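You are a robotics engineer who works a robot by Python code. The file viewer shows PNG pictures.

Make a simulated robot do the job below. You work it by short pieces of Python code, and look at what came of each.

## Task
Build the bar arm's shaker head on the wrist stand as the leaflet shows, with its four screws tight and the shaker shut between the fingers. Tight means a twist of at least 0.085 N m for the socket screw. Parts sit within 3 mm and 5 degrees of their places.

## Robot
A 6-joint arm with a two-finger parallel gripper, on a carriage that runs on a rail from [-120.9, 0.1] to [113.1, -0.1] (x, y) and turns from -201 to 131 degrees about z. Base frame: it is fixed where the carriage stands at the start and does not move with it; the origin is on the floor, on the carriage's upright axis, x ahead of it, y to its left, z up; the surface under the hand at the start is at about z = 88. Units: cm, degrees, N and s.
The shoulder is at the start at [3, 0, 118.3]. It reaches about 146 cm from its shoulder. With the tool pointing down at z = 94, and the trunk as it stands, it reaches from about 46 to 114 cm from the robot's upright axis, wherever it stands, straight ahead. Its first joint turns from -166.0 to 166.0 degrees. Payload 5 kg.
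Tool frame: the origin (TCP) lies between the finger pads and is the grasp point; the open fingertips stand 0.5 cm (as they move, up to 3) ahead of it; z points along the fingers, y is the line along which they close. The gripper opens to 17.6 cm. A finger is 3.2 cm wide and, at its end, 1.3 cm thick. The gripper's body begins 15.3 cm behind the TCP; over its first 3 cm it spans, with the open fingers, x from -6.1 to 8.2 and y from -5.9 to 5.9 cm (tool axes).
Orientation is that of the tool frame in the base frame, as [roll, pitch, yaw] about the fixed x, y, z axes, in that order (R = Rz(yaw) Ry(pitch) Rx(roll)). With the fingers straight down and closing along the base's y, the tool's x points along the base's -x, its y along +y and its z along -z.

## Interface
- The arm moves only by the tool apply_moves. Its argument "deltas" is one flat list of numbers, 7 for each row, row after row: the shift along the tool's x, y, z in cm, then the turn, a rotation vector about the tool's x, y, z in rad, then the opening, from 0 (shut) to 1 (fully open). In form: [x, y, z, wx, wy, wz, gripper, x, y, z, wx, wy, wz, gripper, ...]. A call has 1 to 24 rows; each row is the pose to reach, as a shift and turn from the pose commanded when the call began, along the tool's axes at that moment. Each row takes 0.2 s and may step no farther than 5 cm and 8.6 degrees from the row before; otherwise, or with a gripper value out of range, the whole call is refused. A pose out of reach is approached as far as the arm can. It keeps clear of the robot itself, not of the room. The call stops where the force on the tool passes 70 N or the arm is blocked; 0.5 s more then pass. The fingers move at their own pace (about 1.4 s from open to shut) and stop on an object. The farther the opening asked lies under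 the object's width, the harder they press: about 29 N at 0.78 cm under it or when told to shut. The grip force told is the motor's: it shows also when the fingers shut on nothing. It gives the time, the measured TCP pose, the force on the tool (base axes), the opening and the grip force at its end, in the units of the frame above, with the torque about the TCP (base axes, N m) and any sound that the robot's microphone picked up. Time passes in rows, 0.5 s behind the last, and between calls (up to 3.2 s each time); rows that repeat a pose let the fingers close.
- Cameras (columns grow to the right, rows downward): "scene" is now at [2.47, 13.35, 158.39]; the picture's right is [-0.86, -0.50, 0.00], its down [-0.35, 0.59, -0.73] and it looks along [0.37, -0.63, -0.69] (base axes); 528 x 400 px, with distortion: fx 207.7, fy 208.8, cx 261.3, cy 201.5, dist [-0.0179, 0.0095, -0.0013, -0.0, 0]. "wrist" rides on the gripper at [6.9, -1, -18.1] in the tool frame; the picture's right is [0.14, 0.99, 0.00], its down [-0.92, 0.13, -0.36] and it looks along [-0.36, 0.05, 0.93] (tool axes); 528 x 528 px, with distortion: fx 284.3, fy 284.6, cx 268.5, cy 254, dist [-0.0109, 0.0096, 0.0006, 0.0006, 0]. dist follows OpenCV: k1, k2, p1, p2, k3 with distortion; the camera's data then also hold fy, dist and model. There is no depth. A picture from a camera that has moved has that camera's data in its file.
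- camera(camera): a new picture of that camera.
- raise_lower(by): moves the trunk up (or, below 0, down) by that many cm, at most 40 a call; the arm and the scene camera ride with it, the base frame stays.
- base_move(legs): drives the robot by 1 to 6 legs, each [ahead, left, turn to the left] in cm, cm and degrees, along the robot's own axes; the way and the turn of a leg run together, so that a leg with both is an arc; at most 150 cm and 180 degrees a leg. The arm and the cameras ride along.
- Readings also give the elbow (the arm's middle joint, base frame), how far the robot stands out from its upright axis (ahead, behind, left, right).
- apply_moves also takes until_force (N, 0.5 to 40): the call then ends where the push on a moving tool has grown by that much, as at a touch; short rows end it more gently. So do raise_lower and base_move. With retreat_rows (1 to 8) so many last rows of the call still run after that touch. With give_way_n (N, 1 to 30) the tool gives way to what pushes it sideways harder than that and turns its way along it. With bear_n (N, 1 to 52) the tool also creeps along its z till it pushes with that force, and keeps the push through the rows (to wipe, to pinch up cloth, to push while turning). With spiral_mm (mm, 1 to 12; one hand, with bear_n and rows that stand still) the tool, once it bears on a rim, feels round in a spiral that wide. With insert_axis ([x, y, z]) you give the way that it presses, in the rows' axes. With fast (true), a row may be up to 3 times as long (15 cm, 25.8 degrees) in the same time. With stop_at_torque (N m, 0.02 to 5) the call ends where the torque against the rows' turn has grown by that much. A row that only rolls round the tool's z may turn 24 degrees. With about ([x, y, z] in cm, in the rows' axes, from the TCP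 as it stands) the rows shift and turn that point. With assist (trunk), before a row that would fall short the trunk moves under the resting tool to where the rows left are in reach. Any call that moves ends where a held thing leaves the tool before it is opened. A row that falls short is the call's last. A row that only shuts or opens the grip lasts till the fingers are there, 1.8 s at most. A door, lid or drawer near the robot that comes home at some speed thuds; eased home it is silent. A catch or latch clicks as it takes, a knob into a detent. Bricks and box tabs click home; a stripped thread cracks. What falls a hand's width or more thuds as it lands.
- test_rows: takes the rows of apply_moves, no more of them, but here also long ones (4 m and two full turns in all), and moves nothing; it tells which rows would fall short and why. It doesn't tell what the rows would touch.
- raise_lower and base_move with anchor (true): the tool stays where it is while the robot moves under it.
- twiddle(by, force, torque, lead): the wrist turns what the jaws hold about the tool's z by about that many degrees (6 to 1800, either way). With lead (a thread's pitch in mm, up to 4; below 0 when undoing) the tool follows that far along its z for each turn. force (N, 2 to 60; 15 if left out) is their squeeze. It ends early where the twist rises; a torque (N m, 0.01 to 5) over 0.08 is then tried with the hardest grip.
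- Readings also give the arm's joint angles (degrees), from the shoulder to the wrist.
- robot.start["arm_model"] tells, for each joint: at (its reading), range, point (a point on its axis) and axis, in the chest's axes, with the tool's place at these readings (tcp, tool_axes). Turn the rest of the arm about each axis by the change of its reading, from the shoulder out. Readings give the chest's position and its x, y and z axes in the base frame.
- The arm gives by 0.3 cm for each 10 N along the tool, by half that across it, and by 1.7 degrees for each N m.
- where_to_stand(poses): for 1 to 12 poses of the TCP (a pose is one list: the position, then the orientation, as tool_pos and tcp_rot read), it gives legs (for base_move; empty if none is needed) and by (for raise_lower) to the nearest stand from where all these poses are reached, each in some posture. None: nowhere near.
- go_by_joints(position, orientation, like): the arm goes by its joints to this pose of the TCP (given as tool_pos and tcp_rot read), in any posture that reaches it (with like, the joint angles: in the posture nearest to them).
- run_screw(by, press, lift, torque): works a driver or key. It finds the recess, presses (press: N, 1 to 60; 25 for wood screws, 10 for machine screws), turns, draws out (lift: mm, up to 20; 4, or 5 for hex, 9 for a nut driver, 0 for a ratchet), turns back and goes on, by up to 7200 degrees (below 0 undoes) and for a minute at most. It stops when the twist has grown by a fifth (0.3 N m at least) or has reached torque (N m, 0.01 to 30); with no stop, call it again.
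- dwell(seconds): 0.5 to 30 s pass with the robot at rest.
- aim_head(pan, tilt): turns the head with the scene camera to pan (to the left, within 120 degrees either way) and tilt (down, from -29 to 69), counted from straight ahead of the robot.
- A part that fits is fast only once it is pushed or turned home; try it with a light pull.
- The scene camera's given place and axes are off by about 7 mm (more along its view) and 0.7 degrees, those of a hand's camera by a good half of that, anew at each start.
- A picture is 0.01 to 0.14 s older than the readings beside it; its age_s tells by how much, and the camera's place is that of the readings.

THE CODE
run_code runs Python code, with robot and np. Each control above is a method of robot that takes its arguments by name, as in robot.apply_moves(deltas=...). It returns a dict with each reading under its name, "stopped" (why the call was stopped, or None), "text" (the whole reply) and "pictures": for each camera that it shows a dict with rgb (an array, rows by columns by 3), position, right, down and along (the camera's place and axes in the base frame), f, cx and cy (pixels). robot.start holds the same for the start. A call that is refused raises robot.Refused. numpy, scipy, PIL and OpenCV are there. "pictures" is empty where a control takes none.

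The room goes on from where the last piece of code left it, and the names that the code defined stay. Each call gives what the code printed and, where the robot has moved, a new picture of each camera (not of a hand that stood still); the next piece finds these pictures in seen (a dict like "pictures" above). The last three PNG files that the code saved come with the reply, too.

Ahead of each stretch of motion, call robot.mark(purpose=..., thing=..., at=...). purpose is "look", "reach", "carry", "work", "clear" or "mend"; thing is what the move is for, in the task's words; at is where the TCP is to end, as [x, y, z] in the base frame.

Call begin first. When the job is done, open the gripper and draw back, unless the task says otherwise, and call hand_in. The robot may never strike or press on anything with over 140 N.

Request:
begin()

```text
The code runs in /workdir/runs/start0.
time: 0.0
tool_pos: [52.53, -54.93, 123.48]
tcp_rot: [-180.0, 0.0, -180.0]
ft_force: [0.3, 0.2, 0.3]
moment: [0.03, -0.05, 0.0]
width: 17.6
gripper_force: 0.1
joint angles: [48.0, 24.1, 0.0, 95.0, 0.0, 60.9, -48.0]
elbow: [23.24, -22.73, 175.52]
trunk travel left (down, up): [-15.0, 20.0]
robot x, y, heading: [-0.11, 0.19, -0.3]
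stands out: [136.1, 143.9, 33.1, 66.9]
chest position: [-0.04, 0.01, 118.27]
chest axes: [[1.0, 0.0, 0.0], [0.0, 1.0, 0.0], [0.0, 0.0, 1.0]]
head pan, tilt: [-59.7, 43.3]
at 0 s; pictures: scene, wrist
```

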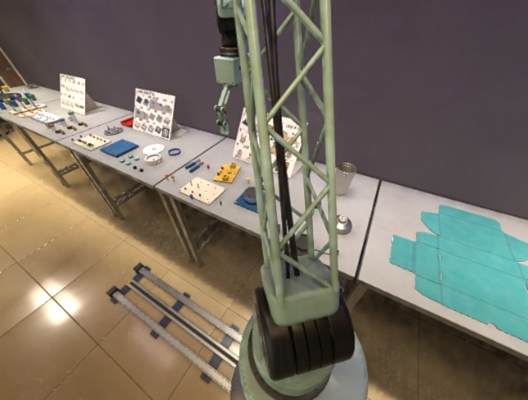

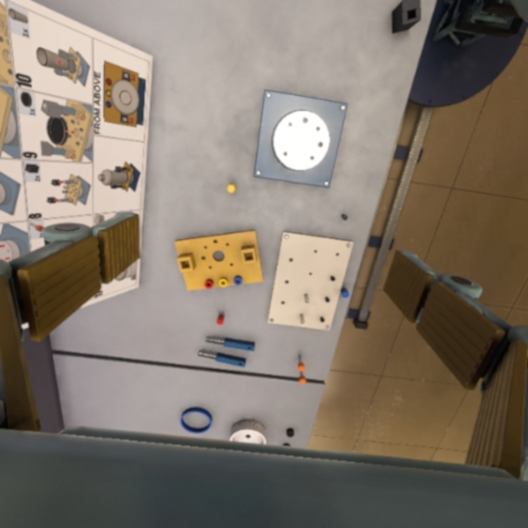

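```python
import numpy as np, cv2
from PIL import Image
s=robot.start
for k,v in s.items():
    if k not in('pictures',): print(k, v)
for c,p in s['pictures'].items():
    print(c,{k:(v if k!='rgb' else v.shape) for k,v in p.items()})
def save(img,name,box=None,sc=2):
    if box is not None: img=img[box[1]:box[3],box[0]:box[2]]
    im=Image.fromarray(img).resize((int(img.shape[1]*sc),int(img.shape[0]*sc)),Image.LANCZOS); im.save(name)
save(s['pictures']['wrist']['rgb'],'w.png',sc=2.5)
save(s['pictures']['scene']['rgb'],'s.png',box=(130,80,400,300),sc=4.5)
```

```text
stopped None
text time: 0.0
tool_pos: [52.53, -54.93, 123.48]
tcp_rot: [-180.0, 0.0, -180.0]
ft_force: [0.3, 0.2, 0.3]
moment: [0.03, -0.05, 0.0]
width: 17.6
gripper_force: 0.1
joint angles: [48.0, 24.1, 0.0, 95.0, 0.0, 60.9, -48.0]
elbow: [23.24, -22.73, 175.52]
trunk travel left (down, up): [-15.0, 20.0]
robot x, y, heading: [-0.11, 0.19, -0.3]
stands out: [136.1, 143.9, 33.1, 66.9]
chest position: [-0.04, 0.01, 118.27]
chest axes: [[1.0, 0.0, 0.0], [0.0, 1.0, 0.0], [0.0, 0.0, 1.0]]
head pan, tilt: [-59.7, 43.3]
time 0.0
tool_pos [52.53, -54.93, 123.48]
tcp_rot [-180.0, 0.0, -180.0]
ft_force [0.3, 0.2, 0.3]
moment [0.03, -0.05, 0.0]
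width 17.6
gripper_force 0.1
joint angles [48.0, 24.1, 0.0, 95.0, 0.0, 60.9, -48.0]
elbow [23.24, -22.73, 175.52]
trunk travel left (down, up) [-15.0, 20.0]
robot x, y, heading [-0.11, 0.19, -0.3]
stands out [136.1, 143.9, 33.1, 66.9]
chest position [-0.04, 0.01, 118.27]
chest axes [[1.0, 0.0, 0.0], [0.0, 1.0, 0.0], [0.0, 0.0, 1.0]]
head pan, tilt [-59.7, 43.3]
arm_model {'at': [47.96, 24.12, 0.0, 95.01, 0.0, 60.87, -47.96], 'range': [[-164.0, 164.0], [-84.0, 118.0], [0.0, 0.0], [2.0, 147.0], [-164.0, 164.0], [-115.0, 115.0], [-172.0, 172.0]], 'point': [[3.0, 0.0, -17.8], [3.0, 0.0, 0.0], [8.33, -5.92, 17.79], [23.53, -22.77, 57.45], [33.8, -34.16, 54.05], [52.51, -54.91, 38.48], [52.51, -54.91, 31.48]], 'axis': [[0.0, 0.0, -1.0], [0.7427, 0.6696, 0.0], [0.0, 0.0, 0.0], [0.7427, 0.6696, 0.0], [0.5849, -0.6488, -0.4868], [0.7427, 0.6696, -0.0001], [0.0, -0.0001, -1.0]], 'slides': [False, False, False, False, False, False, False], 'tcp': [52.51, -54.92, 5.18], 'tool_axes': [[-1.0, 0.0, 0.0], [0.0, 1.0, -0.0001], [0.0, -0.0001, -1.0]]}
scene {'position': array([  2.47,  13.35, 158.39]), 'right': array([-0.8632, -0.5048,  0.    ]), 'down': array([-0.346 ,  0.5917, -0.7282]), 'along': array([ 0.3676, -0.6285, -0.6854]), 'f': 207.7, 'cx': 261.3, 'cy': 201.5, 'fy': 208.8, 'dist': array([-0.0179,  0.0095, -0.0013, -0.    ,  0.    ]), 'model': 'radial', 'age_s': 0.053, 'rgb': (400, 528, 3)}
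wrist {'position': array([ 45.55, -55.82, 141.54]), 'right': array([-1.385e-01,  9.904e-01, -5.000e-04]), 'down': array([0.9234, 0.1294, 0.3614]), 'along': array([ 0.3579,  0.0496, -0.9324]), 'f': 284.3, 'cx': 268.5, 'cy': 254.0, 'fy': 284.6, 'dist': array([-0.0109,  0.0096,  0.0006,  0.0006,  0.    ]), 'model': 'radial', 'age_s': 0.033, 'rgb': (528, 528, 3)}
at 0 s; pictures: w.png, s.png
```

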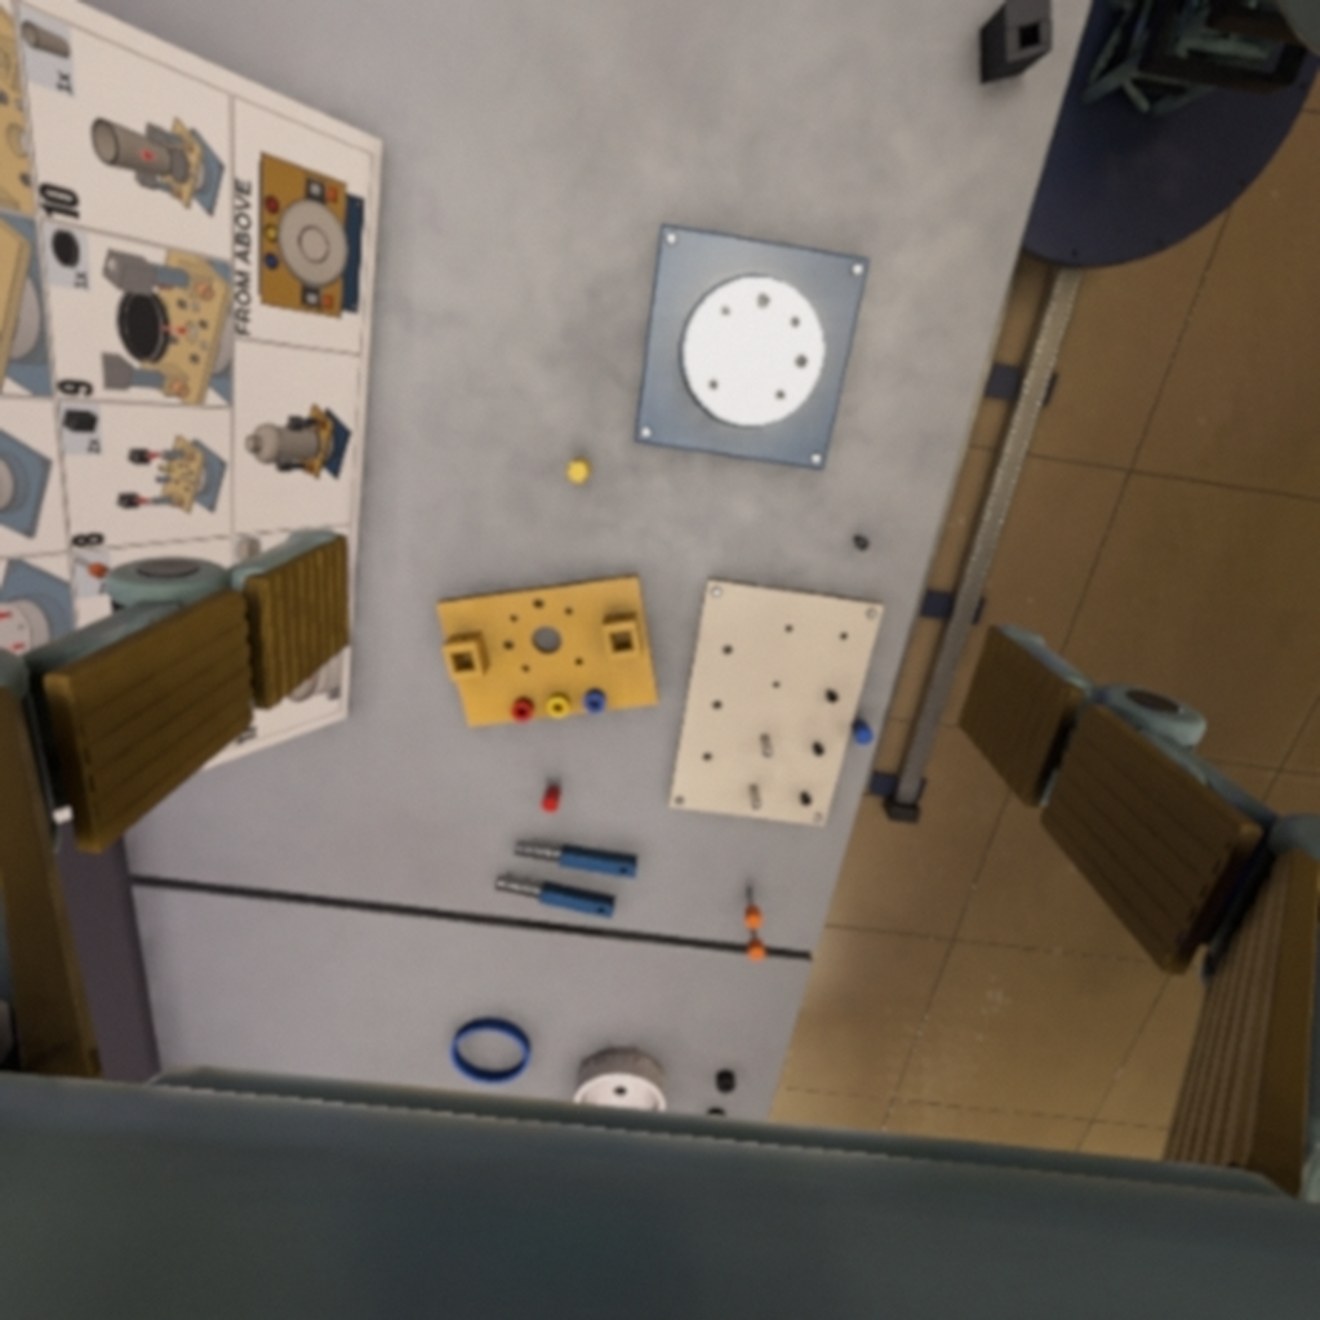

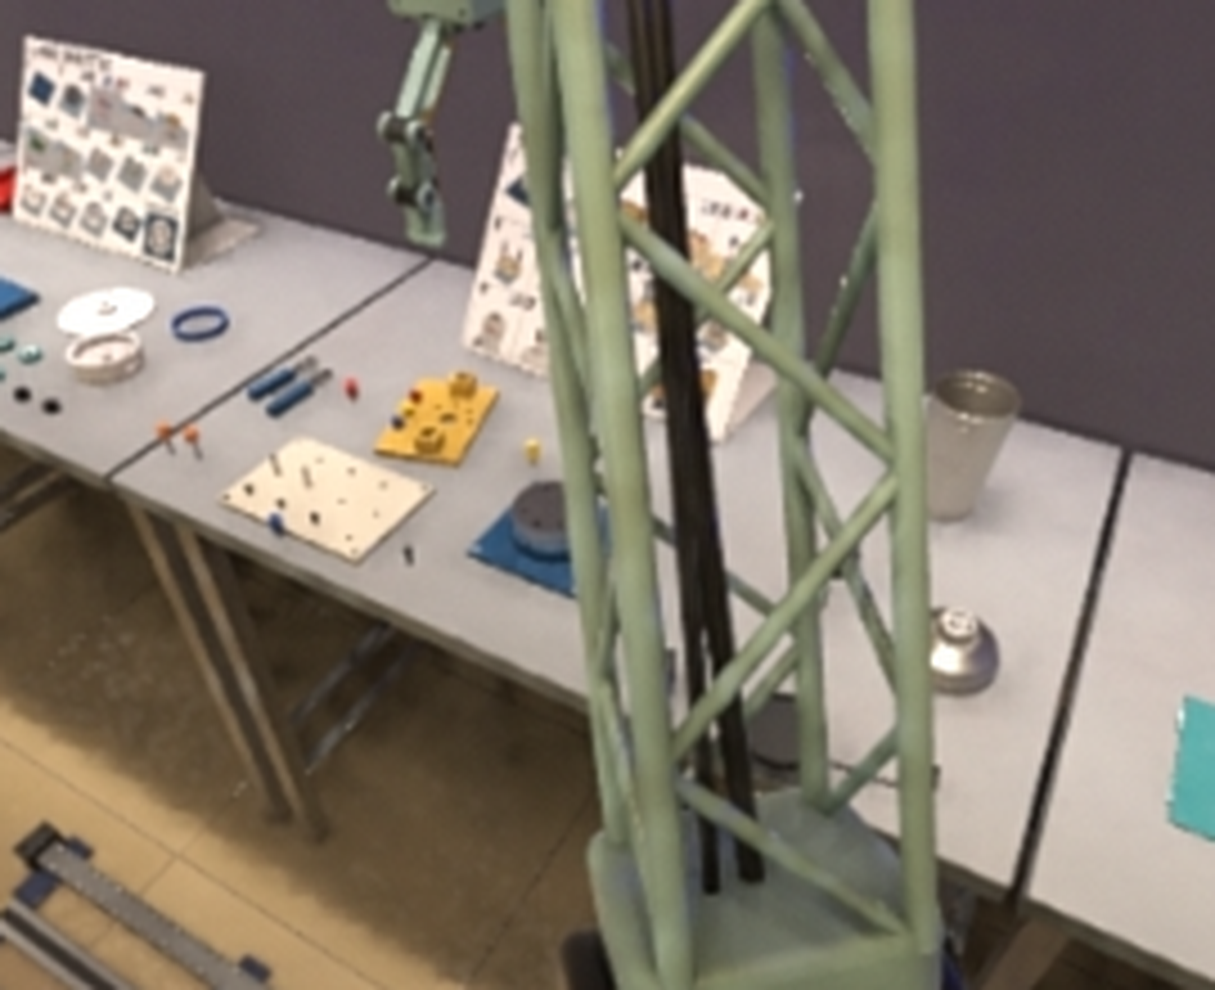

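```python
from scipy.spatial.transform import Rotation as Rot
def K(p): return np.array([[p['f'],0,p['cx']],[0,p.get('fy',p['f']),p['cy']],[0,0,1.]])
def Rc(p): return np.stack([p['right'],p['down'],p['along']],1)
def ray(p,uv):
    n=cv2.undistortPoints(np.array([[uv]],float),K(p),np.array(p['dist'],float))[0,0]
    d=Rc(p)@np.array([n[0],n[1],1]); return d/np.linalg.norm(d)
def hit(p,uv,z):
    d=ray(p,uv); o=np.array(p['position']); return o+d*(z-o[2])/d[2]
def proj(p,X):
    X=np.atleast_2d(np.array(X,float)); c=(X-p['position'])@Rc(p)
    uv,_=cv2.projectPoints(c,np.zeros(3),np.zeros(3),K(p),np.array(p['dist'],float)); return uv[:,0]
def tri(obs):
    A=np.zeros((3,3));b=np.zeros(3)
    for p,uv in obs:
        d=ray(p,uv);M=np.eye(3)-np.outer(d,d);A+=M;b+=M@p['position']
    X=np.linalg.solve(A,b)
    return X,[np.round(proj(p,X)[0]-uv,1) for p,uv in obs]
np.set_printoptions(precision=2,suppress=True,linewidth=160)
W0=s['pictures']['wrist'];S0=s['pictures']['scene']
for n,uv in dict(leafBR=(381,140),leafBL=(347,716),stand1=(663,226),stand2=(868,258),stand3=(823,468),stand4=(636,440),plate=(548,650),tray=(775,700),holder=(1000,70),yel=(578,470),red=(552,790),finger1=(600,860),finger2=(570,900),pin=(750,890)).items():
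    print(n,hit(W0,np.array(uv)/2.5,88))
def sc(u,v): return np.array([130+u/4.5,80+v/4.5])
for n,uv in dict(leafBL=(463,342),leafBR=(720,442),tin=(945,510),lid=(960,665),dark=(775,735),key=(860,775),st=(470,552)).items(): print(n,hit(S0,sc(*uv),88))
print(tri([(S0,sc(463,342)),(W0,np.array([347,716])/2.5)]))
print(tri([(S0,sc(720,442)),(W0,np.array([381,140])/2.5)]))
print(tri([(S0,sc(470,552)),(W0,np.array([823,468])/2.5)]))
for uv in [(515,122),(800,190)]:
    d=ray(S0,sc(*uv)); print([S0['position']+d*(y-S0['position'][1])/d[1] for y in(-80,-85,-90)])
```

```text
leafBR [ 35.12 -76.04  88.  ]
leafBL [ 77.19 -79.18  88.  ]
stand1 [ 37.42 -57.55  88.  ]
stand2 [ 37.39 -43.65  88.  ]
stand3 [ 51.41 -43.67  88.  ]
stand4 [ 51.33 -57.64  88.  ]
plate [ 68.79 -62.74  88.  ]
tray [ 70.67 -43.56  88.  ]
holder [ 26.16 -38.04  88.  ]
yel [ 54.07 -61.65  88.  ]
red [ 82.08 -61.37  88.  ]
finger1 [ 89.01 -56.4   88.  ]
finger2 [ 94.01 -58.74  88.  ]
pin [ 90.48 -42.1   88.  ]
leafBL [ 77.47 -78.65  88.  ]
leafBR [ 35.89 -75.68  88.  ]
tin [  8.18 -77.    88.  ]
lid [  0.83 -54.88  88.  ]
dark [ 13.28 -38.22  88.  ]
key [  5.24 -38.04  88.  ]
st [ 51.2  -43.81  88.  ]
(array([ 77.72, -79.32,  87.5 ]), [array([0.3, 0.1]), array([0.4, 1. ])])
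(array([ 35.5 , -75.64,  88.34]), [array([ 0.7, -0.2]), array([1.7, 2.6])])
(array([ 51.3 , -43.75,  88.03]), [array([-0.3, -0. ]), array([-0.2, -0.6])])
[array([ 67.35, -80.  , 119.57]), array([ 70.82, -85.  , 117.49]), array([ 74.3 , -90.  , 115.41])]
[array([ 31.98, -80.  , 118.94]), array([ 33.56, -85.  , 116.83]), array([ 35.14, -90.  , 114.72])]
at 0 s; pictures: none, as the robot has not moved
```

```python
from scipy.spatial.transform import Slerp
import pickle
ST={'r':s}; PICS=[]
def eul(e): return Rot.from_euler('xyz',e,degrees=True).as_matrix()
def pose(r=None):
    r=r or ST['r']; return np.array(r['tool_pos'],float),eul(r['tcp_rot'])
def down(yaw=0):  # fingers down; yaw 0: closing along base y, camera on the -x side
    return Rot.from_euler('z',yaw,degrees=True).as_matrix()@np.diag([-1.,1,-1])
ST['g']=1.0
def keep(r):
    if 'tool_pos' in r: ST['r']=r
    for c,p in r.get('pictures',{}).items():
        if c=='wrist':
            p=dict(p); p['tp'],p['tR']=pose(); p['w']=ST['r']['width']; PICS.append(p)
    return r
keep(s)
def brief(r):
    print({k:r.get(k) for k in('time','stopped','tool_pos','tcp_rot','ft_force','moment','width','gripper_force','joint angles')})
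    known=('time','tool_pos','tcp_rot','ft_force','moment','width','gripper_force','joint angles','elbow','trunk travel','robot x','stands out','chest','head pan')
    for l in r['text'].split('\n'):
        if l.strip() and not l.startswith(known): print('  >',l)
def ang(Ra,Rb): return np.degrees(np.linalg.norm(Rot.from_matrix(Ra.T@Rb).as_rotvec()))
def plan(wps,v=4.0,w=7.5,blend=3.0,start=None,ease=True):
    # wps: list of (pos,R,grip); returns list of poses, corners rounded
    p0,R0=start or pose(); P=[(p0,R0,ST['g'])]
    for p,R,g in wps:
        P.append((np.array(p,float),P[-1][1] if R is None else R,P[-1][2] if g is None else g))
    D=[];ds=0.02
    for a,b in zip(P[:-1],P[1:]):
        L=max(np.linalg.norm(b[0]-a[0])/v,ang(a[1],b[1])/w,1e-3); n=max(1,int(np.ceil(L/ds)))
        rv=Rot.from_matrix(a[1].T@b[1]).as_rotvec()
        for i in range(n):
            t=i/n; D.append((a[0]+(b[0]-a[0])*t,a[1]@Rot.from_rotvec(rv*t).as_matrix(),a[2]+(b[2]-a[2])*t))
    D.append(P[-1]); N=len(D); X=np.array([d[0] for d in D]); h=int(blend/v/ds)
    Xs=np.array([X[i-min(h,i,N-1-i):i+min(h,i,N-1-i)+1].mean(0) for i in range(N)])
    L=(N-1)*ds
    if ease and L>1.5:
        n=int(np.ceil(L+1.3)); sp=np.ones(n); sp[0]=0.55; sp[-1]=0.4; 
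        if n>3: sp[-2]=0.8
    else: n=max(1,int(np.ceil(L))); sp=np.ones(n)
    u=np.cumsum(sp)/sp.sum()
    return [(Xs[int(round(t*(N-1)))],)+D[int(round(t*(N-1)))][1:] for t in u]
def rows(ps,start=None):
    p0,R0=start or pose(); out=[]
    for p,R,g in ps: out+=list(R0.T@(p-p0))+list(Rot.from_matrix(R0.T@R).as_rotvec())+[float(np.clip(g,0,1))]
    return [float(x) for x in out]
def go(wps,v=4.0,w=7.5,blend=3.0,quiet=False,hold=0,**kw):
    ps=plan(wps,v,w,blend); ps+= [ps[-1]]*hold
    nch=int(np.ceil(len(ps)/24)); sz=int(np.ceil(len(ps)/nch)); st=None
    for i in range(0,len(ps),sz):
        ch=ps[i:i+sz]; r=keep(robot.apply_moves(deltas=rows(ch,st),**kw)); ST['g']=ch[-1][2]; st=ch[-1][:2]
        if r['stopped']: break
    if not quiet or r['stopped']: brief(r)
    return r
def test(wps,**k):
    ps=[(np.array(p,float),R,1.0) for p,R,g in wps]; r=robot.test_rows(deltas=rows(ps)); print(r['text']); return r
p0,R0=pose()
CAM_R=R0.T@Rc(W0); CAM_t=R0.T@(W0['position']-p0); print(CAM_R,CAM_t)
def tool_for_cam(pos,along,dn):
    a=np.array(along,float);a/=np.linalg.norm(a); d=np.array(dn,float); d-=a*(a@d); d/=np.linalg.norm(d); r=np.cross(d,a)
    R=np.stack([r,d,a],1)@CAM_R.T; return np.array(pos)-R@CAM_t,R
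BL=np.array([77.5,-79,88.]);BR=np.array([35.4,-75.8,88.]); ex=(BR-BL)/np.linalg.norm(BR-BL)
back=np.array([-ex[1],ex[0],0]); back*= -np.sign(back[1]); up=np.cos(np.radians(20))*np.array([0,0,1])+np.sin(np.radians(20))*back
nrm=np.cross(ex,up); print(ex,up,nrm)
cen=(BL+BR)/2+up*15
pL,RL=tool_for_cam(cen+nrm*29-ex*3,-nrm,-ex); print(pL,RL,ang(R0,RL))
test([(pL,RL,1)])
```

```text
[[ 0.14 -0.92 -0.36]
 [ 0.99  0.13  0.05]
 [ 0.   -0.36  0.93]] [  6.98  -0.89 -18.06]
[-1.    0.08  0.  ] [-0.03 -0.34  0.94] [0.07 0.94 0.34]
[ 59.77 -73.76 105.46] [[-0.89  0.15 -0.43]
 [ 0.45  0.28 -0.85]
 [-0.01 -0.95 -0.32]] 75.74358522434721
every row is in reach
at 0 s; pictures: scene, wrist
```

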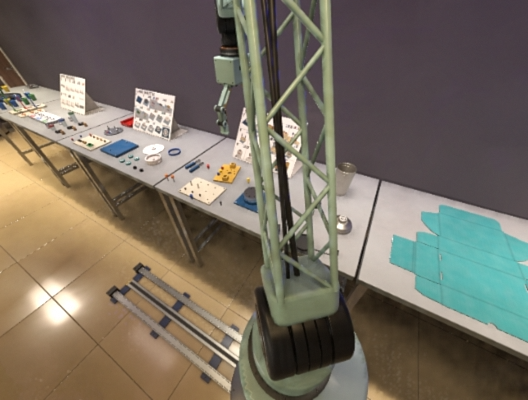

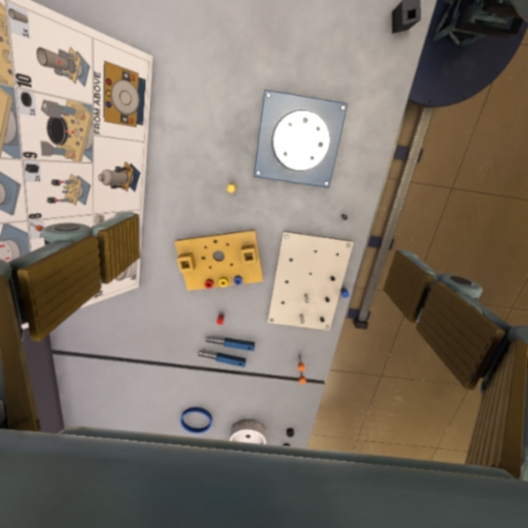

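```python
robot.mark(purpose='look',thing='leaflet',at=list(map(float,pL)))
r=go([(pL,RL,1)])
def avg(cam='wrist',n=6):
    ims=[robot.camera(camera=cam)['pictures'][cam] for i in range(n)]
    p=dict(ims[-1]); p['rgb']=np.mean([q['rgb'].astype(float) for q in ims],0).round().astype(np.uint8)
    if cam=='wrist':
        p['tp'],p['tR']=pose(); p['w']=ST['r']['width']
    return p
def rect(p,o,ex,ey,w,h,ppc):
    gx,gy=np.meshgrid(np.arange(int(w*ppc))/ppc,np.arange(int(h*ppc))/ppc)
    X=o+gx.reshape(-1,1)*ex+gy.reshape(-1,1)*ey
    c=(X-p['position'])@Rc(p); x=c[:,0]/c[:,2];y=c[:,1]/c[:,2]; k1,k2,p1,p2,k3=p['dist']; r2=x*x+y*y; f=1+k1*r2+k2*r2**2
    u=(x*f+2*p1*x*y+p2*(r2+2*x*x))*p['f']+p['cx']; v=(y*f+p1*(r2+2*y*y)+2*p2*x*y)*p['fy']+p['cy']
    return cv2.remap(p['rgb'],u.reshape(gx.shape).astype(np.float32),v.reshape(gx.shape).astype(np.float32),cv2.INTER_LANCZOS4)
L1=avg()
im=rect(L1,BL+up*32-ex*2,ex,-up,46,34,32); Image.fromarray(im).save('leaf.png')
```

```text
{'time': 2.9, 'stopped': None, 'tool_pos': [59.64, -73.77, 105.61], 'tcp_rot': [-108.9, 0.4, 152.7], 'ft_force': [0.2, 0.4, 0.4], 'moment': [0.03, -0.04, 0.03], 'width': 17.6, 'gripper_force': 0.1, 'joint angles': [32.8, 53.7, 0.0, 93.1, -83.9, 71.3, 55.3]}
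  > joints allow a turn about the tool's z of: [110.0, -220.0]
at 3 s; pictures: scene, wrist, leaf.png
```

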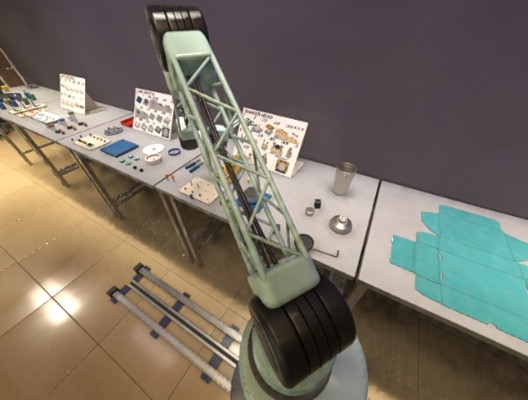

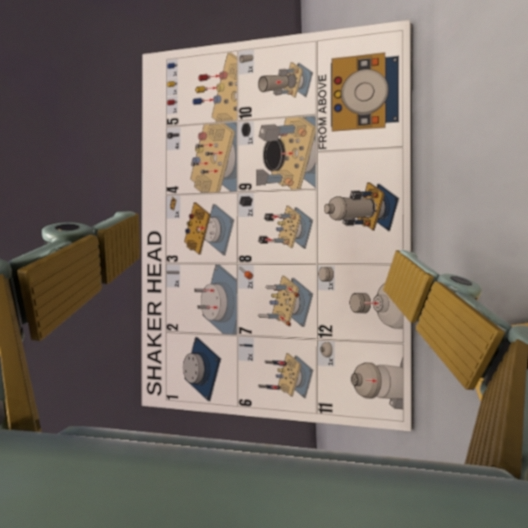

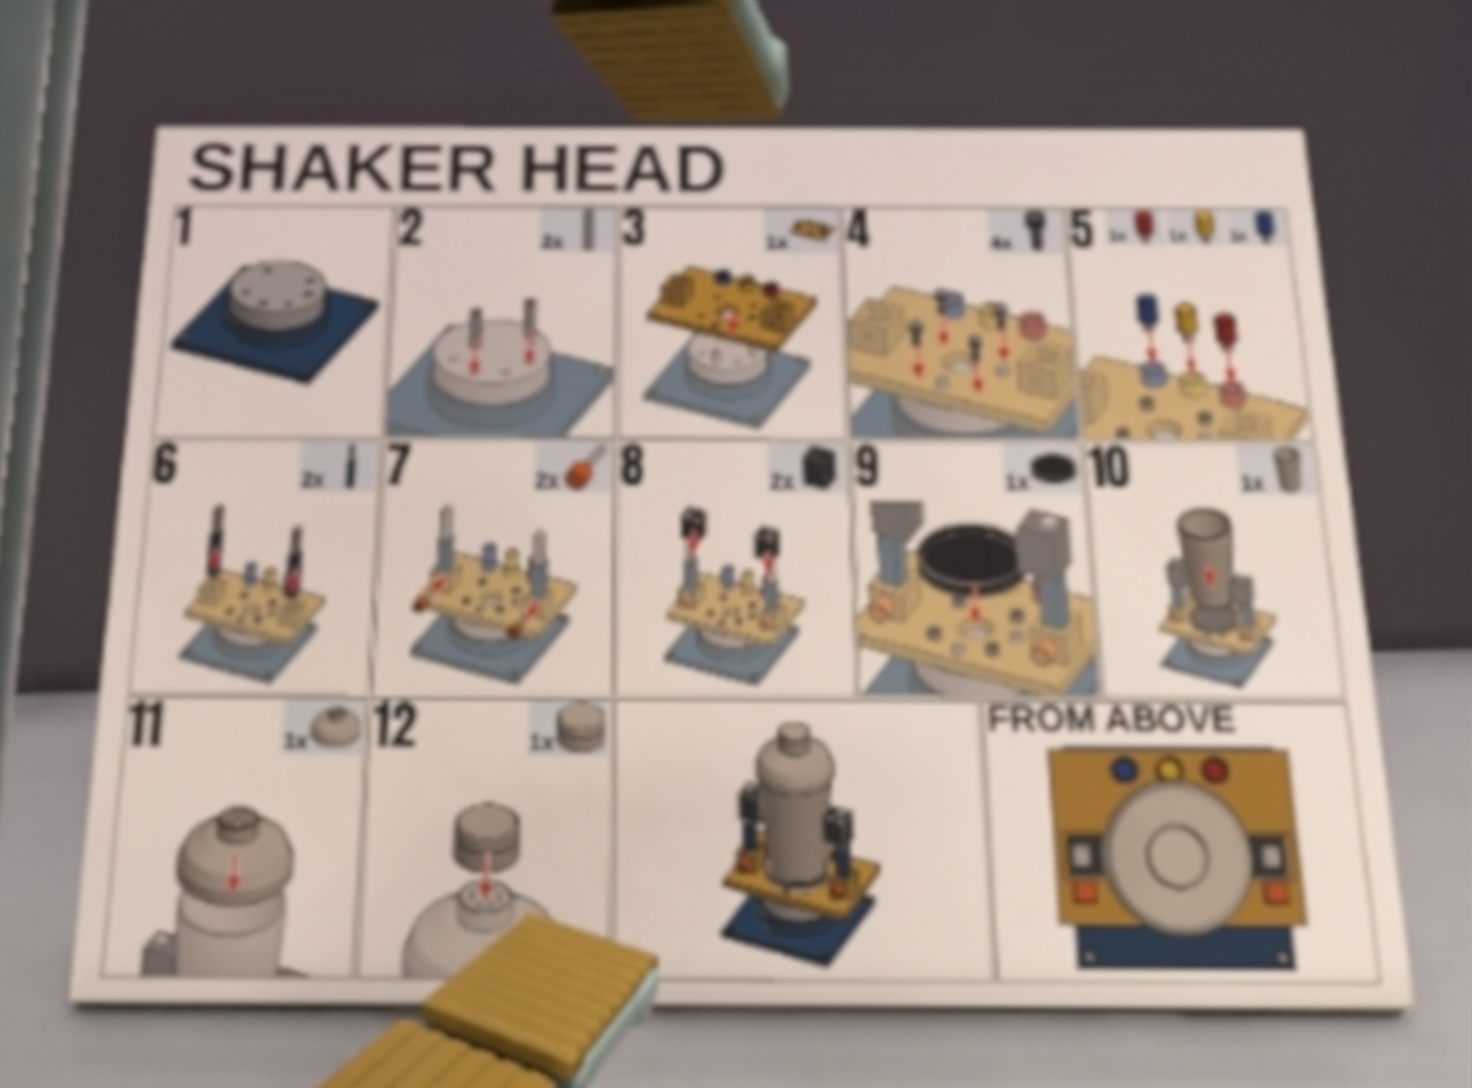

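```python
L1=avg(n=10)
im=rect(L1,BL+up*32-ex*2,ex,-up,46,34,32)
H=cv2.getPerspectiveTransform(np.float32([[158,127],[1303,130],[1411,1004],[71,1001]]),np.float32([[0,0],[2520,0],[2520,1782],[0,1782]]))
big=cv2.warpPerspective(im,H,(2520,1782),flags=cv2.INTER_CUBIC)
def sharp(a,sg=6,k=1.2): return np.clip(a+k*(a.astype(float)-cv2.GaussianBlur(a.astype(float),(0,0),sg)),0,255).astype(np.uint8)
big=sharp(big)
Image.fromarray(big[150:1240,20:1520]).save('a.png'); Image.fromarray(big[150:1782,1450:2520]).save('b.png')
S1=avg('scene',8)
save(S1['rgb'],'s.png',box=(270,150,380,280),sc=9)
```

```text
at 3 s; pictures: a.png, b.png, s.png
```

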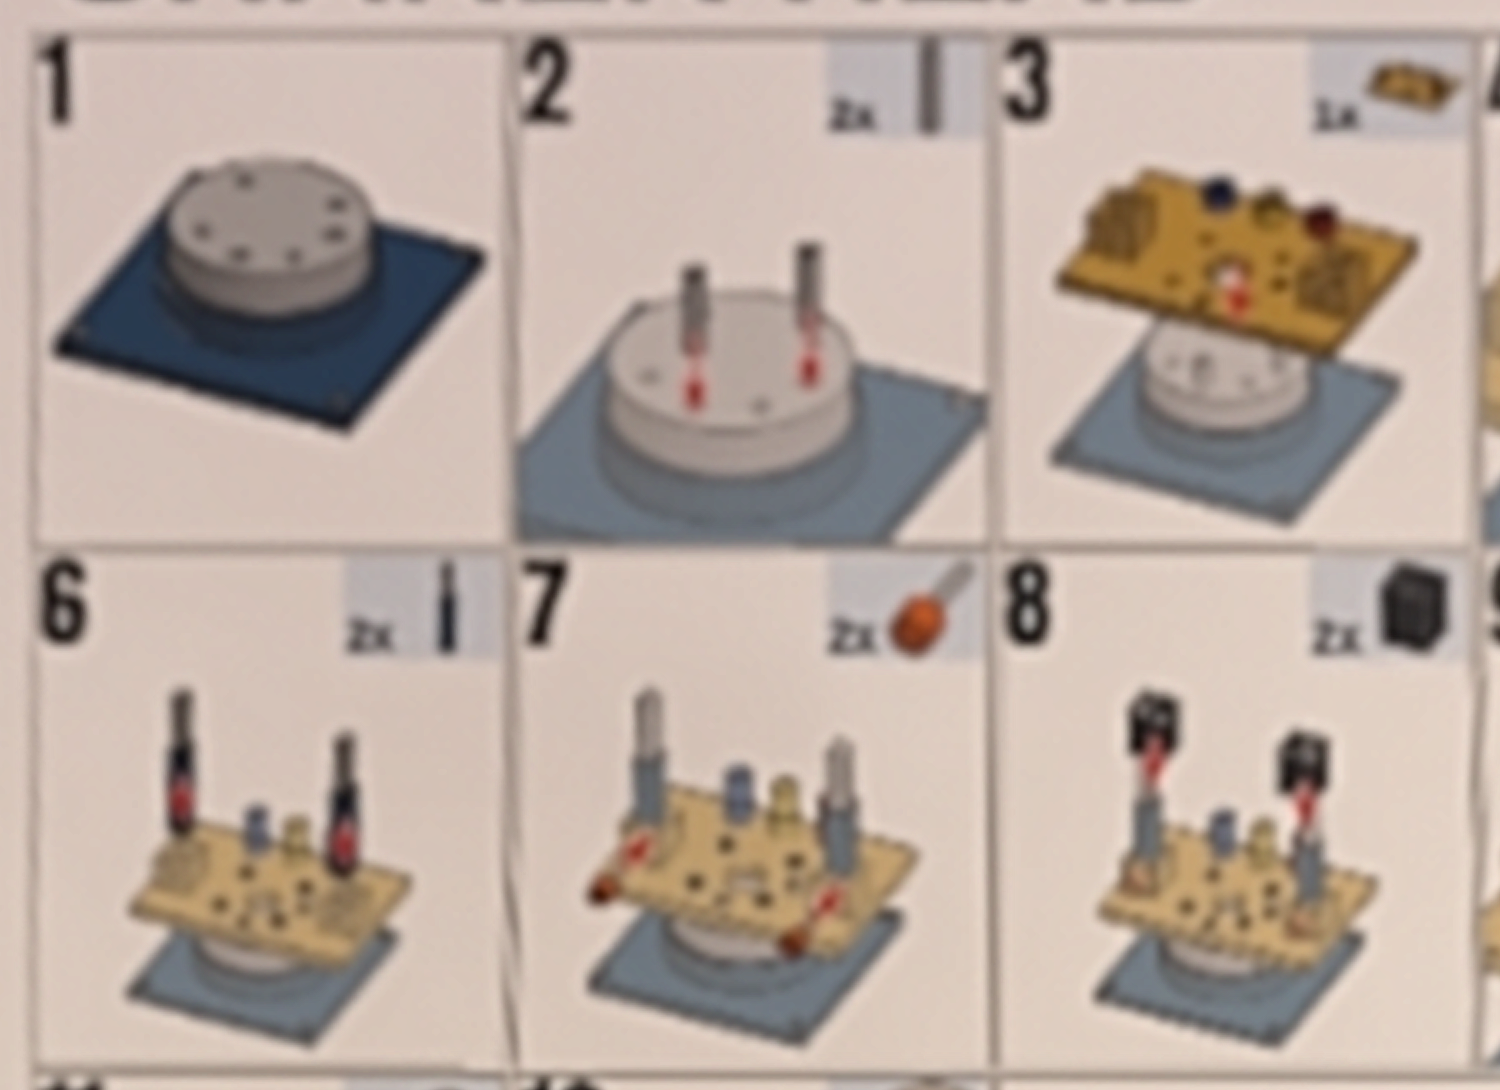

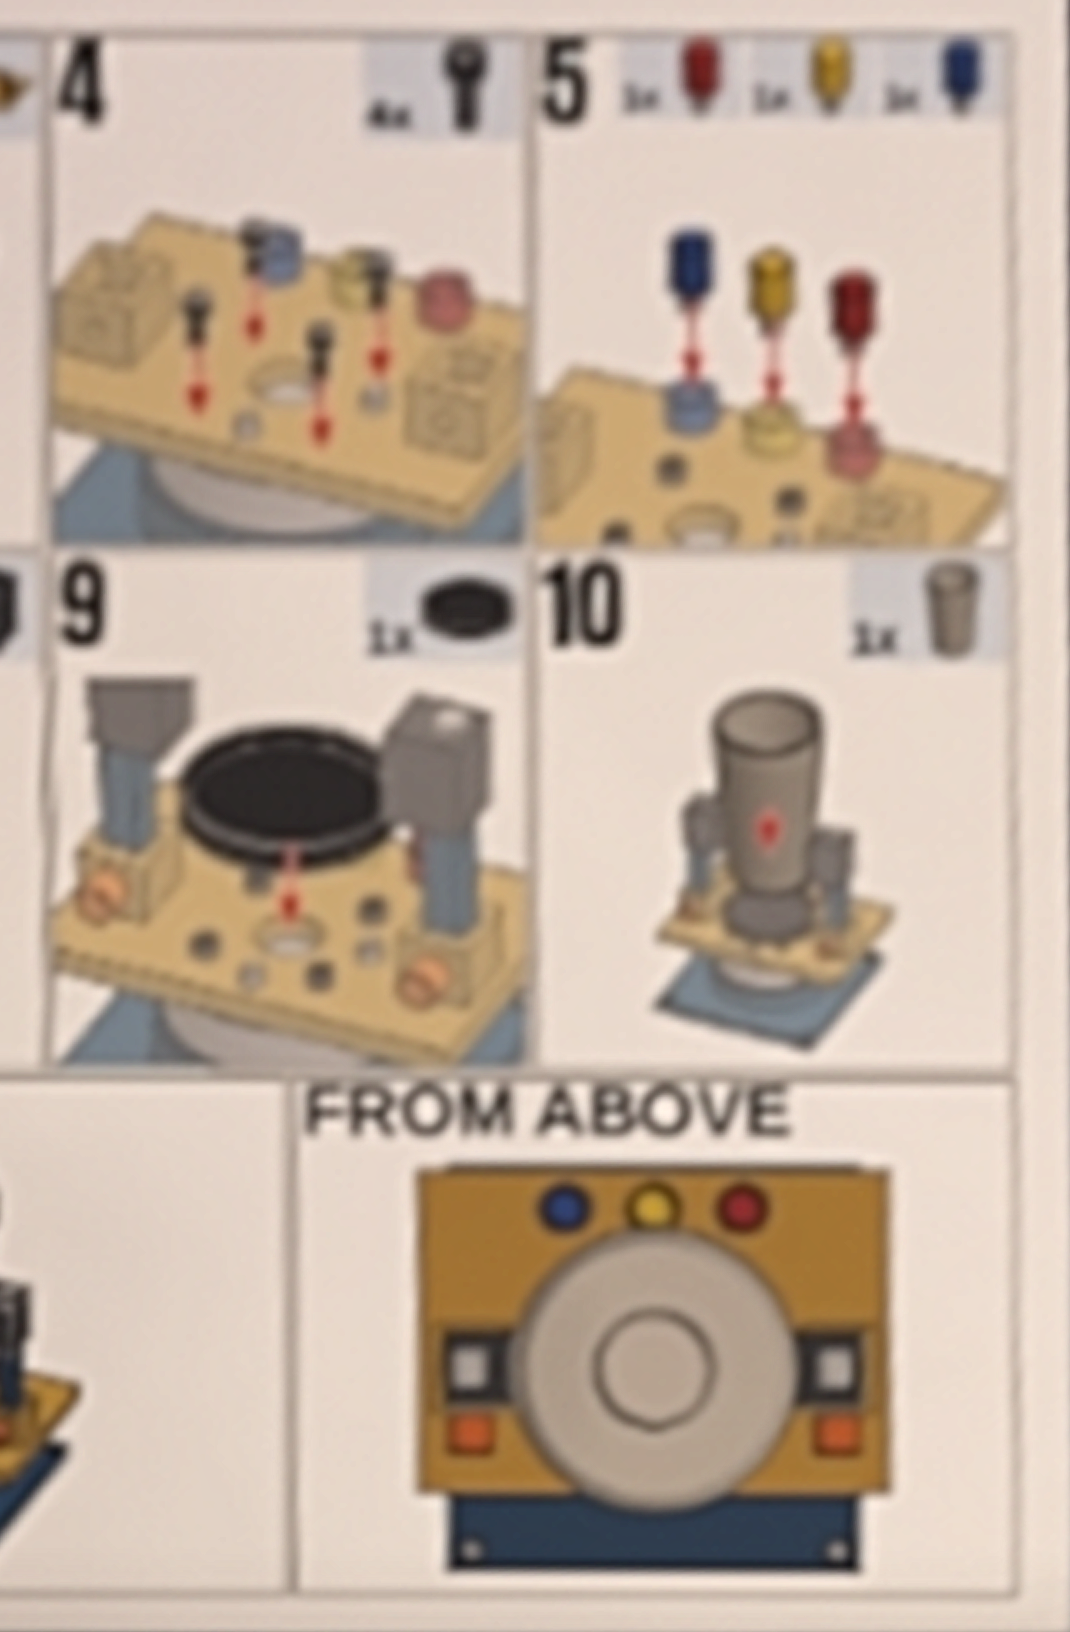

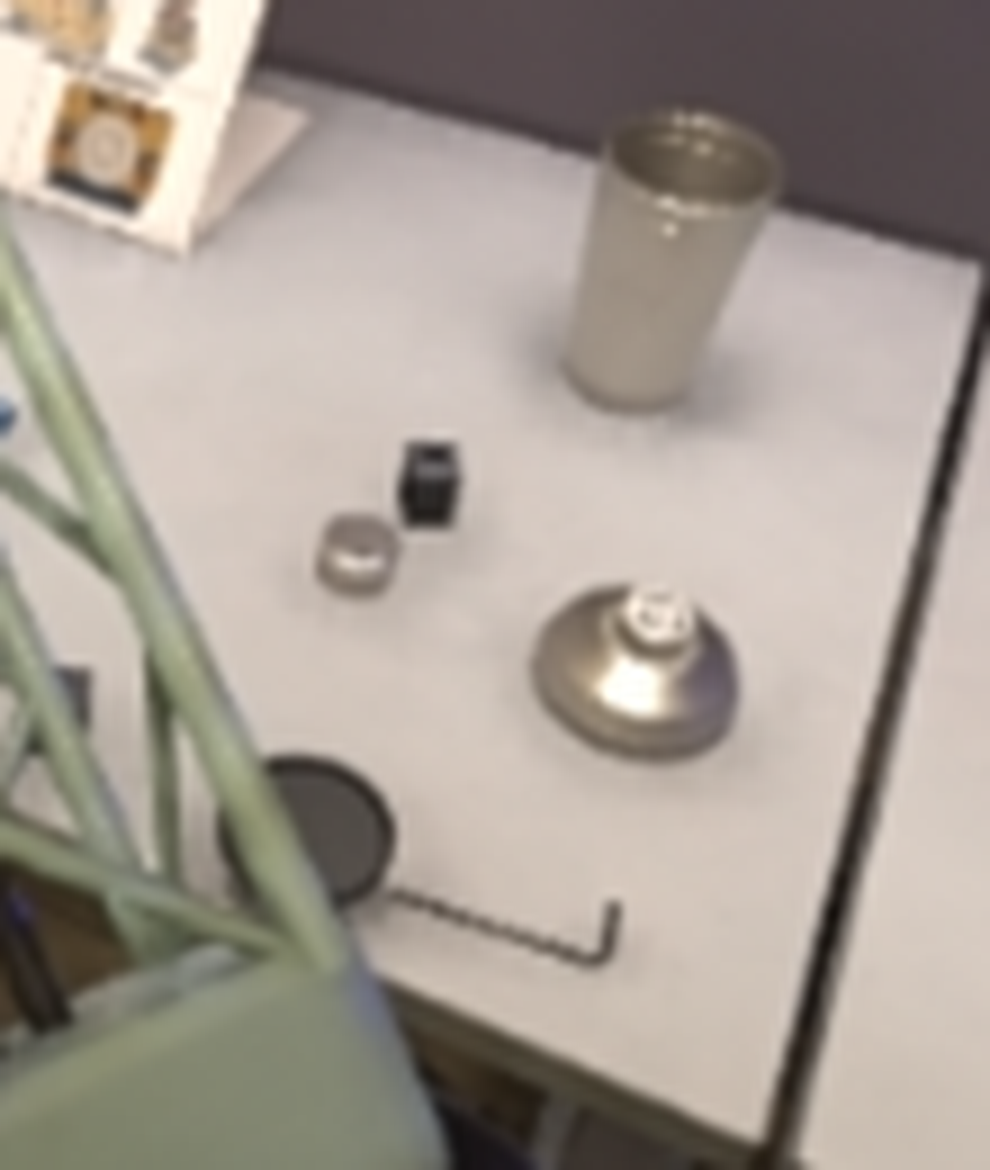

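```python
def G(w): return w/17.6
robot.mark(purpose='reach',thing='dowel pin',at=[73.5,-43.5,93.0])
r=go([([55,-48,105],down(0),G(2.4))])
A1=avg(); save(A1['rgb'],'a.png',sc=2.5)
```

```text
{'time': 5.8, 'stopped': None, 'tool_pos': [54.89, -48.02, 104.8], 'tcp_rot': [-179.4, -0.3, -179.6], 'ft_force': [-0.3, 0.8, 0.3], 'moment': [-0.04, 0.07, 0.02], 'width': 2.34, 'gripper_force': 0.0, 'joint angles': [42.4, 31.0, 0.0, 109.7, -1.0, 39.1, -42.1]}
  > joints allow a turn about the tool's z of: [210.0, -130.0]
at 6 s; pictures: scene, wrist, a.png
```

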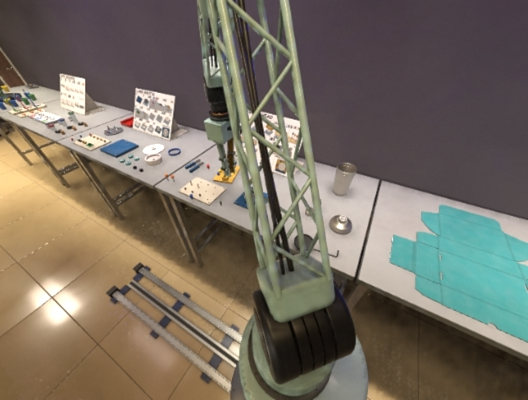

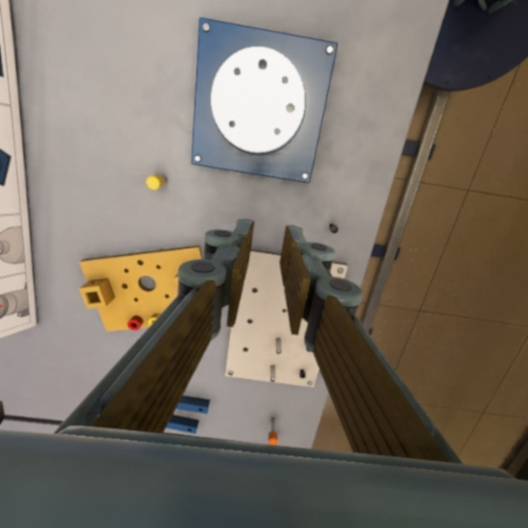

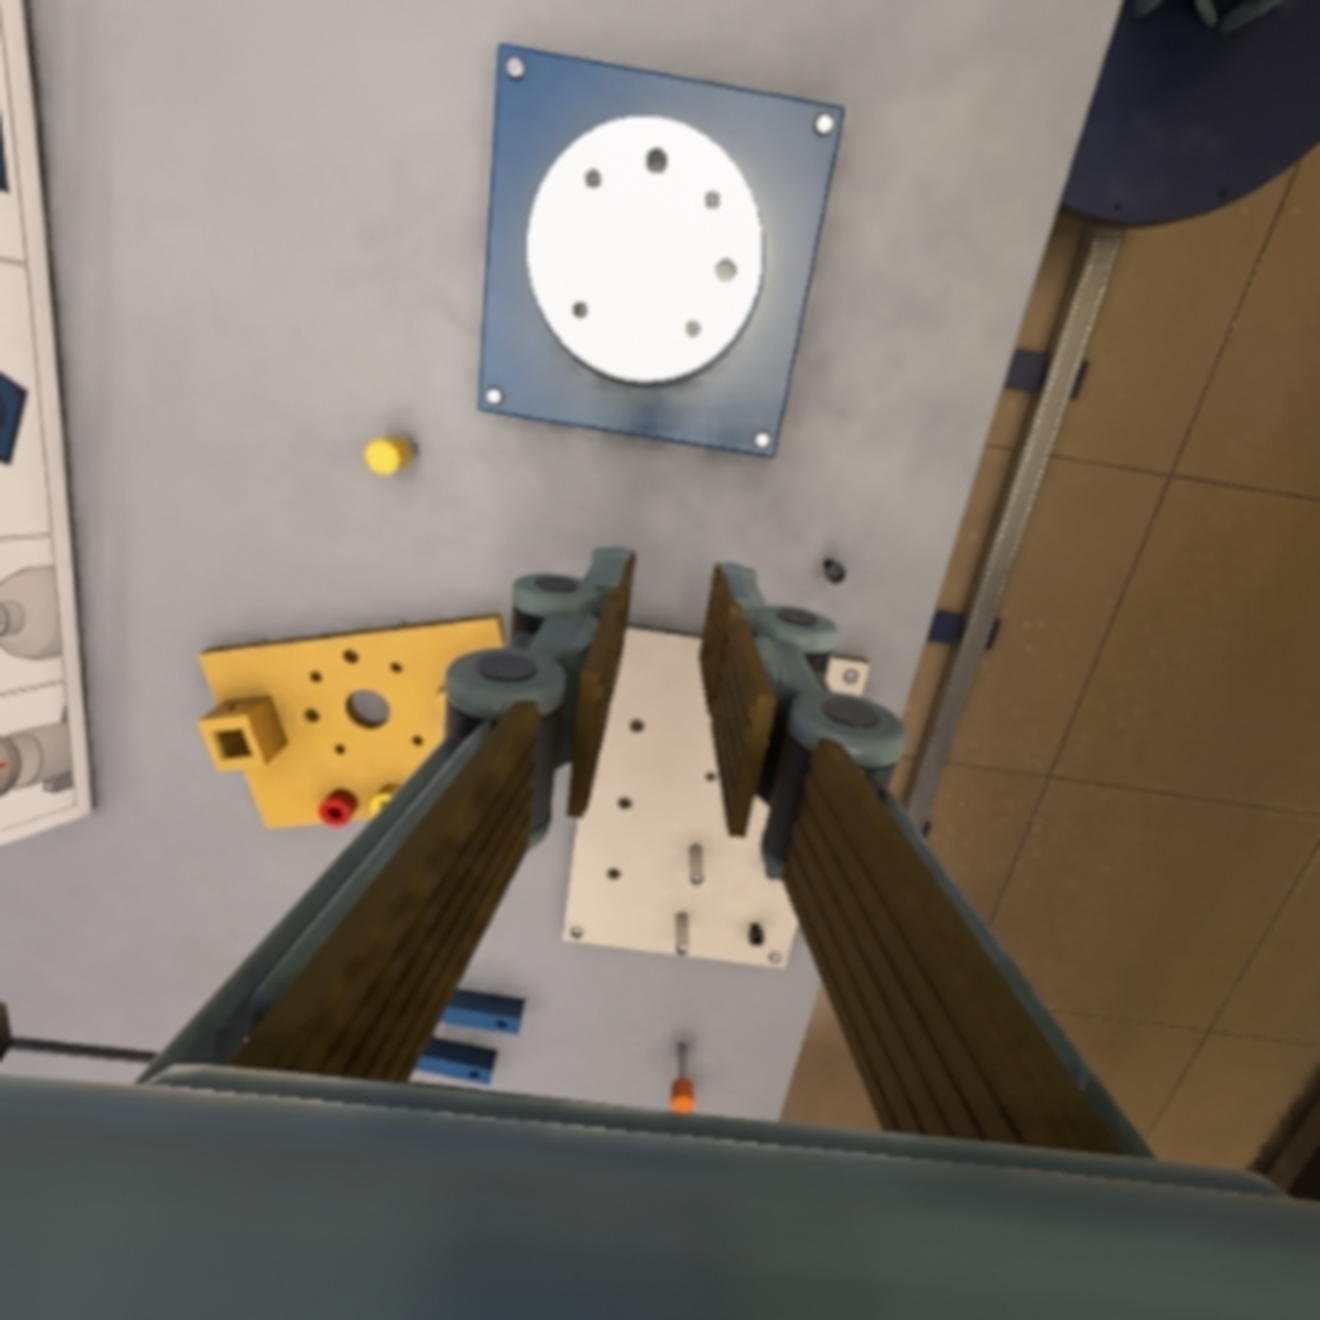

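```python
pm,Rm=L1['tp'],L1['tR']
cp=pL+RL@Rm.T@(np.array([55,-48,105])-pm); cR=RL@Rm.T@down(0)
def e3(R): return Rot.from_matrix(R).as_euler('xyz',degrees=True)
print(e3(RL),cp,e3(cR))
print(A1['tR'].T@Rc(A1),A1['tR'].T@(A1['position']-A1['tp']))
print(L1['tR'].T@Rc(L1),L1['tR'].T@(L1['position']-L1['tp']))
def blob(p,uv,r=5,dark=True,it=3):
    g=p['rgb'].astype(float).mean(2); u,v=uv
    for i in range(it):
        x0,y0=int(round(u)),int(round(v)); R=int(np.ceil(r))+2
        sub=g[y0-R:y0+R+1,x0-R:x0+R+1]; yy,xx=np.mgrid[y0-R:y0+R+1,x0-R:x0+R+1]; d=np.hypot(xx-u,yy-v)
        bg=np.median(sub[(d>r)&(d<r+1.5)]); w=(bg-sub) if dark else (sub-bg); w=w*(d<=r)
        w=np.clip(w/w.max()-0.15,0,0.45); u=(w*xx).sum()/w.sum(); v=(w*yy).sum()/w.sum()
    return np.array([u,v])
def px(u,v,sc=2.5,o=(0,0)): return np.array([o[0]+(u+.5)/sc-.5,o[1]+(v+.5)/sc-.5])
W0=PICS[0]
F0=dict(dR=(763,300),dF=(801,361),sBR=(725,311),sFR=(795,322),sBL=(713,385),sFL=(780,395),b1=(671,238),b2=(858,269),b3=(816,458),b4=(646,432),t1=(728,650),t2=(717,705),t3=(707,757),t4=(776,685),pdF=(538,603),pdR=(508,645),ps1=(514,618),ps2=(569,611),ps3=(525,668),ps4=(579,662))
F1=dict(dR=(656,160),dF=(726,270),sBR=(593,178),sFR=(712,200),sBL=(580,310),sFL=(693,328),b1=(515,67),b2=(825,123),b3=(762,440),b4=(494,397),t1=(637,725),t2=(625,803),t3=(614,874),t4=(711,776),pdF=(351,657),pdR=(312,715),ps1=(316,677),ps2=(396,667),ps3=(340,749),ps4=(418,741))
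OBS={}
for n in F0:
    dk=n[0]!='b'
    a=blob(W0,px(*F0[n]),4 if n[0]=='d' else 3.2,dk); b=blob(A1,px(*F1[n]),6.5 if n[0]=='d' else 4.5 if n[0] in 'sb' else 3.5,dk)
    OBS[n]=[(W0,a),(A1,b)]; print(n,*tri(OBS[n]))
save(A1['rgb'],'a.png',box=(200,200,340,400),sc=7)
```

```text
[-108.63    0.44  153.09] [ 54.96 -48.03 104.73] [-179.74   -0.09 -179.62]
[[ 0.14 -0.92 -0.36]
 [ 0.99  0.13  0.05]
 [ 0.   -0.36  0.93]] [  6.78  -0.89 -18.02]
[[ 0.14 -0.92 -0.36]
 [ 0.99  0.13  0.05]
 [ 0.   -0.36  0.93]] [  6.82  -0.84 -17.99]
dR [ 41.25 -50.68  92.01] [array([-0.2,  0.2]), array([ 0.3, -0.4])]
dF [ 44.42 -47.49  91.69] [array([-0.1,  0.1]), array([ 0.2, -0.1])]
sBR [ 42.18 -52.95  92.08] [array([-0.2,  0.2]), array([ 0.3, -0.4])]
sFR [ 42.17 -48.41  91.86] [array([-0.2,  0.2]), array([ 0.4, -0.3])]
sBL [ 46.68 -53.    91.93] [array([-0.2,  0.3]), array([ 0.3, -0.6])]
sFL [ 46.69 -48.43  91.44] [array([-0.2,  0.3]), array([ 0.3, -0.4])]
b1 [ 38.06 -57.    88.24] [array([-0.2,  0.2]), array([ 0.2, -0.3])]
b2 [ 38.09 -44.27  87.97] [array([ 0., -0.]), array([-0.,  0.])]
b3 [ 50.9  -44.27  87.18] [array([-0.1,  0.3]), array([ 0.2, -0.5])]
b4 [ 50.68 -57.08  88.35] [array([-0.1,  0.5]), array([ 0.2, -0.9])]
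t1 [ 66.44 -48.39  88.75] [array([0.3, 0.4]), array([-0.5, -0.6])]
t2 [ 71.35 -48.44  88.85] [array([0.4, 0.4]), array([-0.5, -0.5])]
t3 [ 76.3  -48.47  88.85] [array([0.4, 0.3]), array([-0.5, -0.4])]
t4 [ 69.09 -43.74  88.38] [array([0.8, 0.6]), array([-1.1, -0.9])]
pdF [ 64.77 -63.77  88.55] [array([0.2, 0.6]), array([-0.2, -0.8])]
pdR [ 68.57 -65.9   88.6 ] [array([0.2, 0.5]), array([-0.3, -0.7])]
ps1 [ 66.24 -65.62  88.57] [array([0.1, 0.5]), array([-0.2, -0.7])]
ps2 [ 65.01 -61.34  88.65] [array([0.2, 0.5]), array([-0.2, -0.7])]
ps3 [ 70.37 -64.38  88.69] [array([0.2, 0.5]), array([-0.3, -0.8])]
ps4 [ 69.15 -60.12  88.76] [array([0.3, 0.5]), array([-0.3, -0.8])]
at 6 s; pictures: a.png
```

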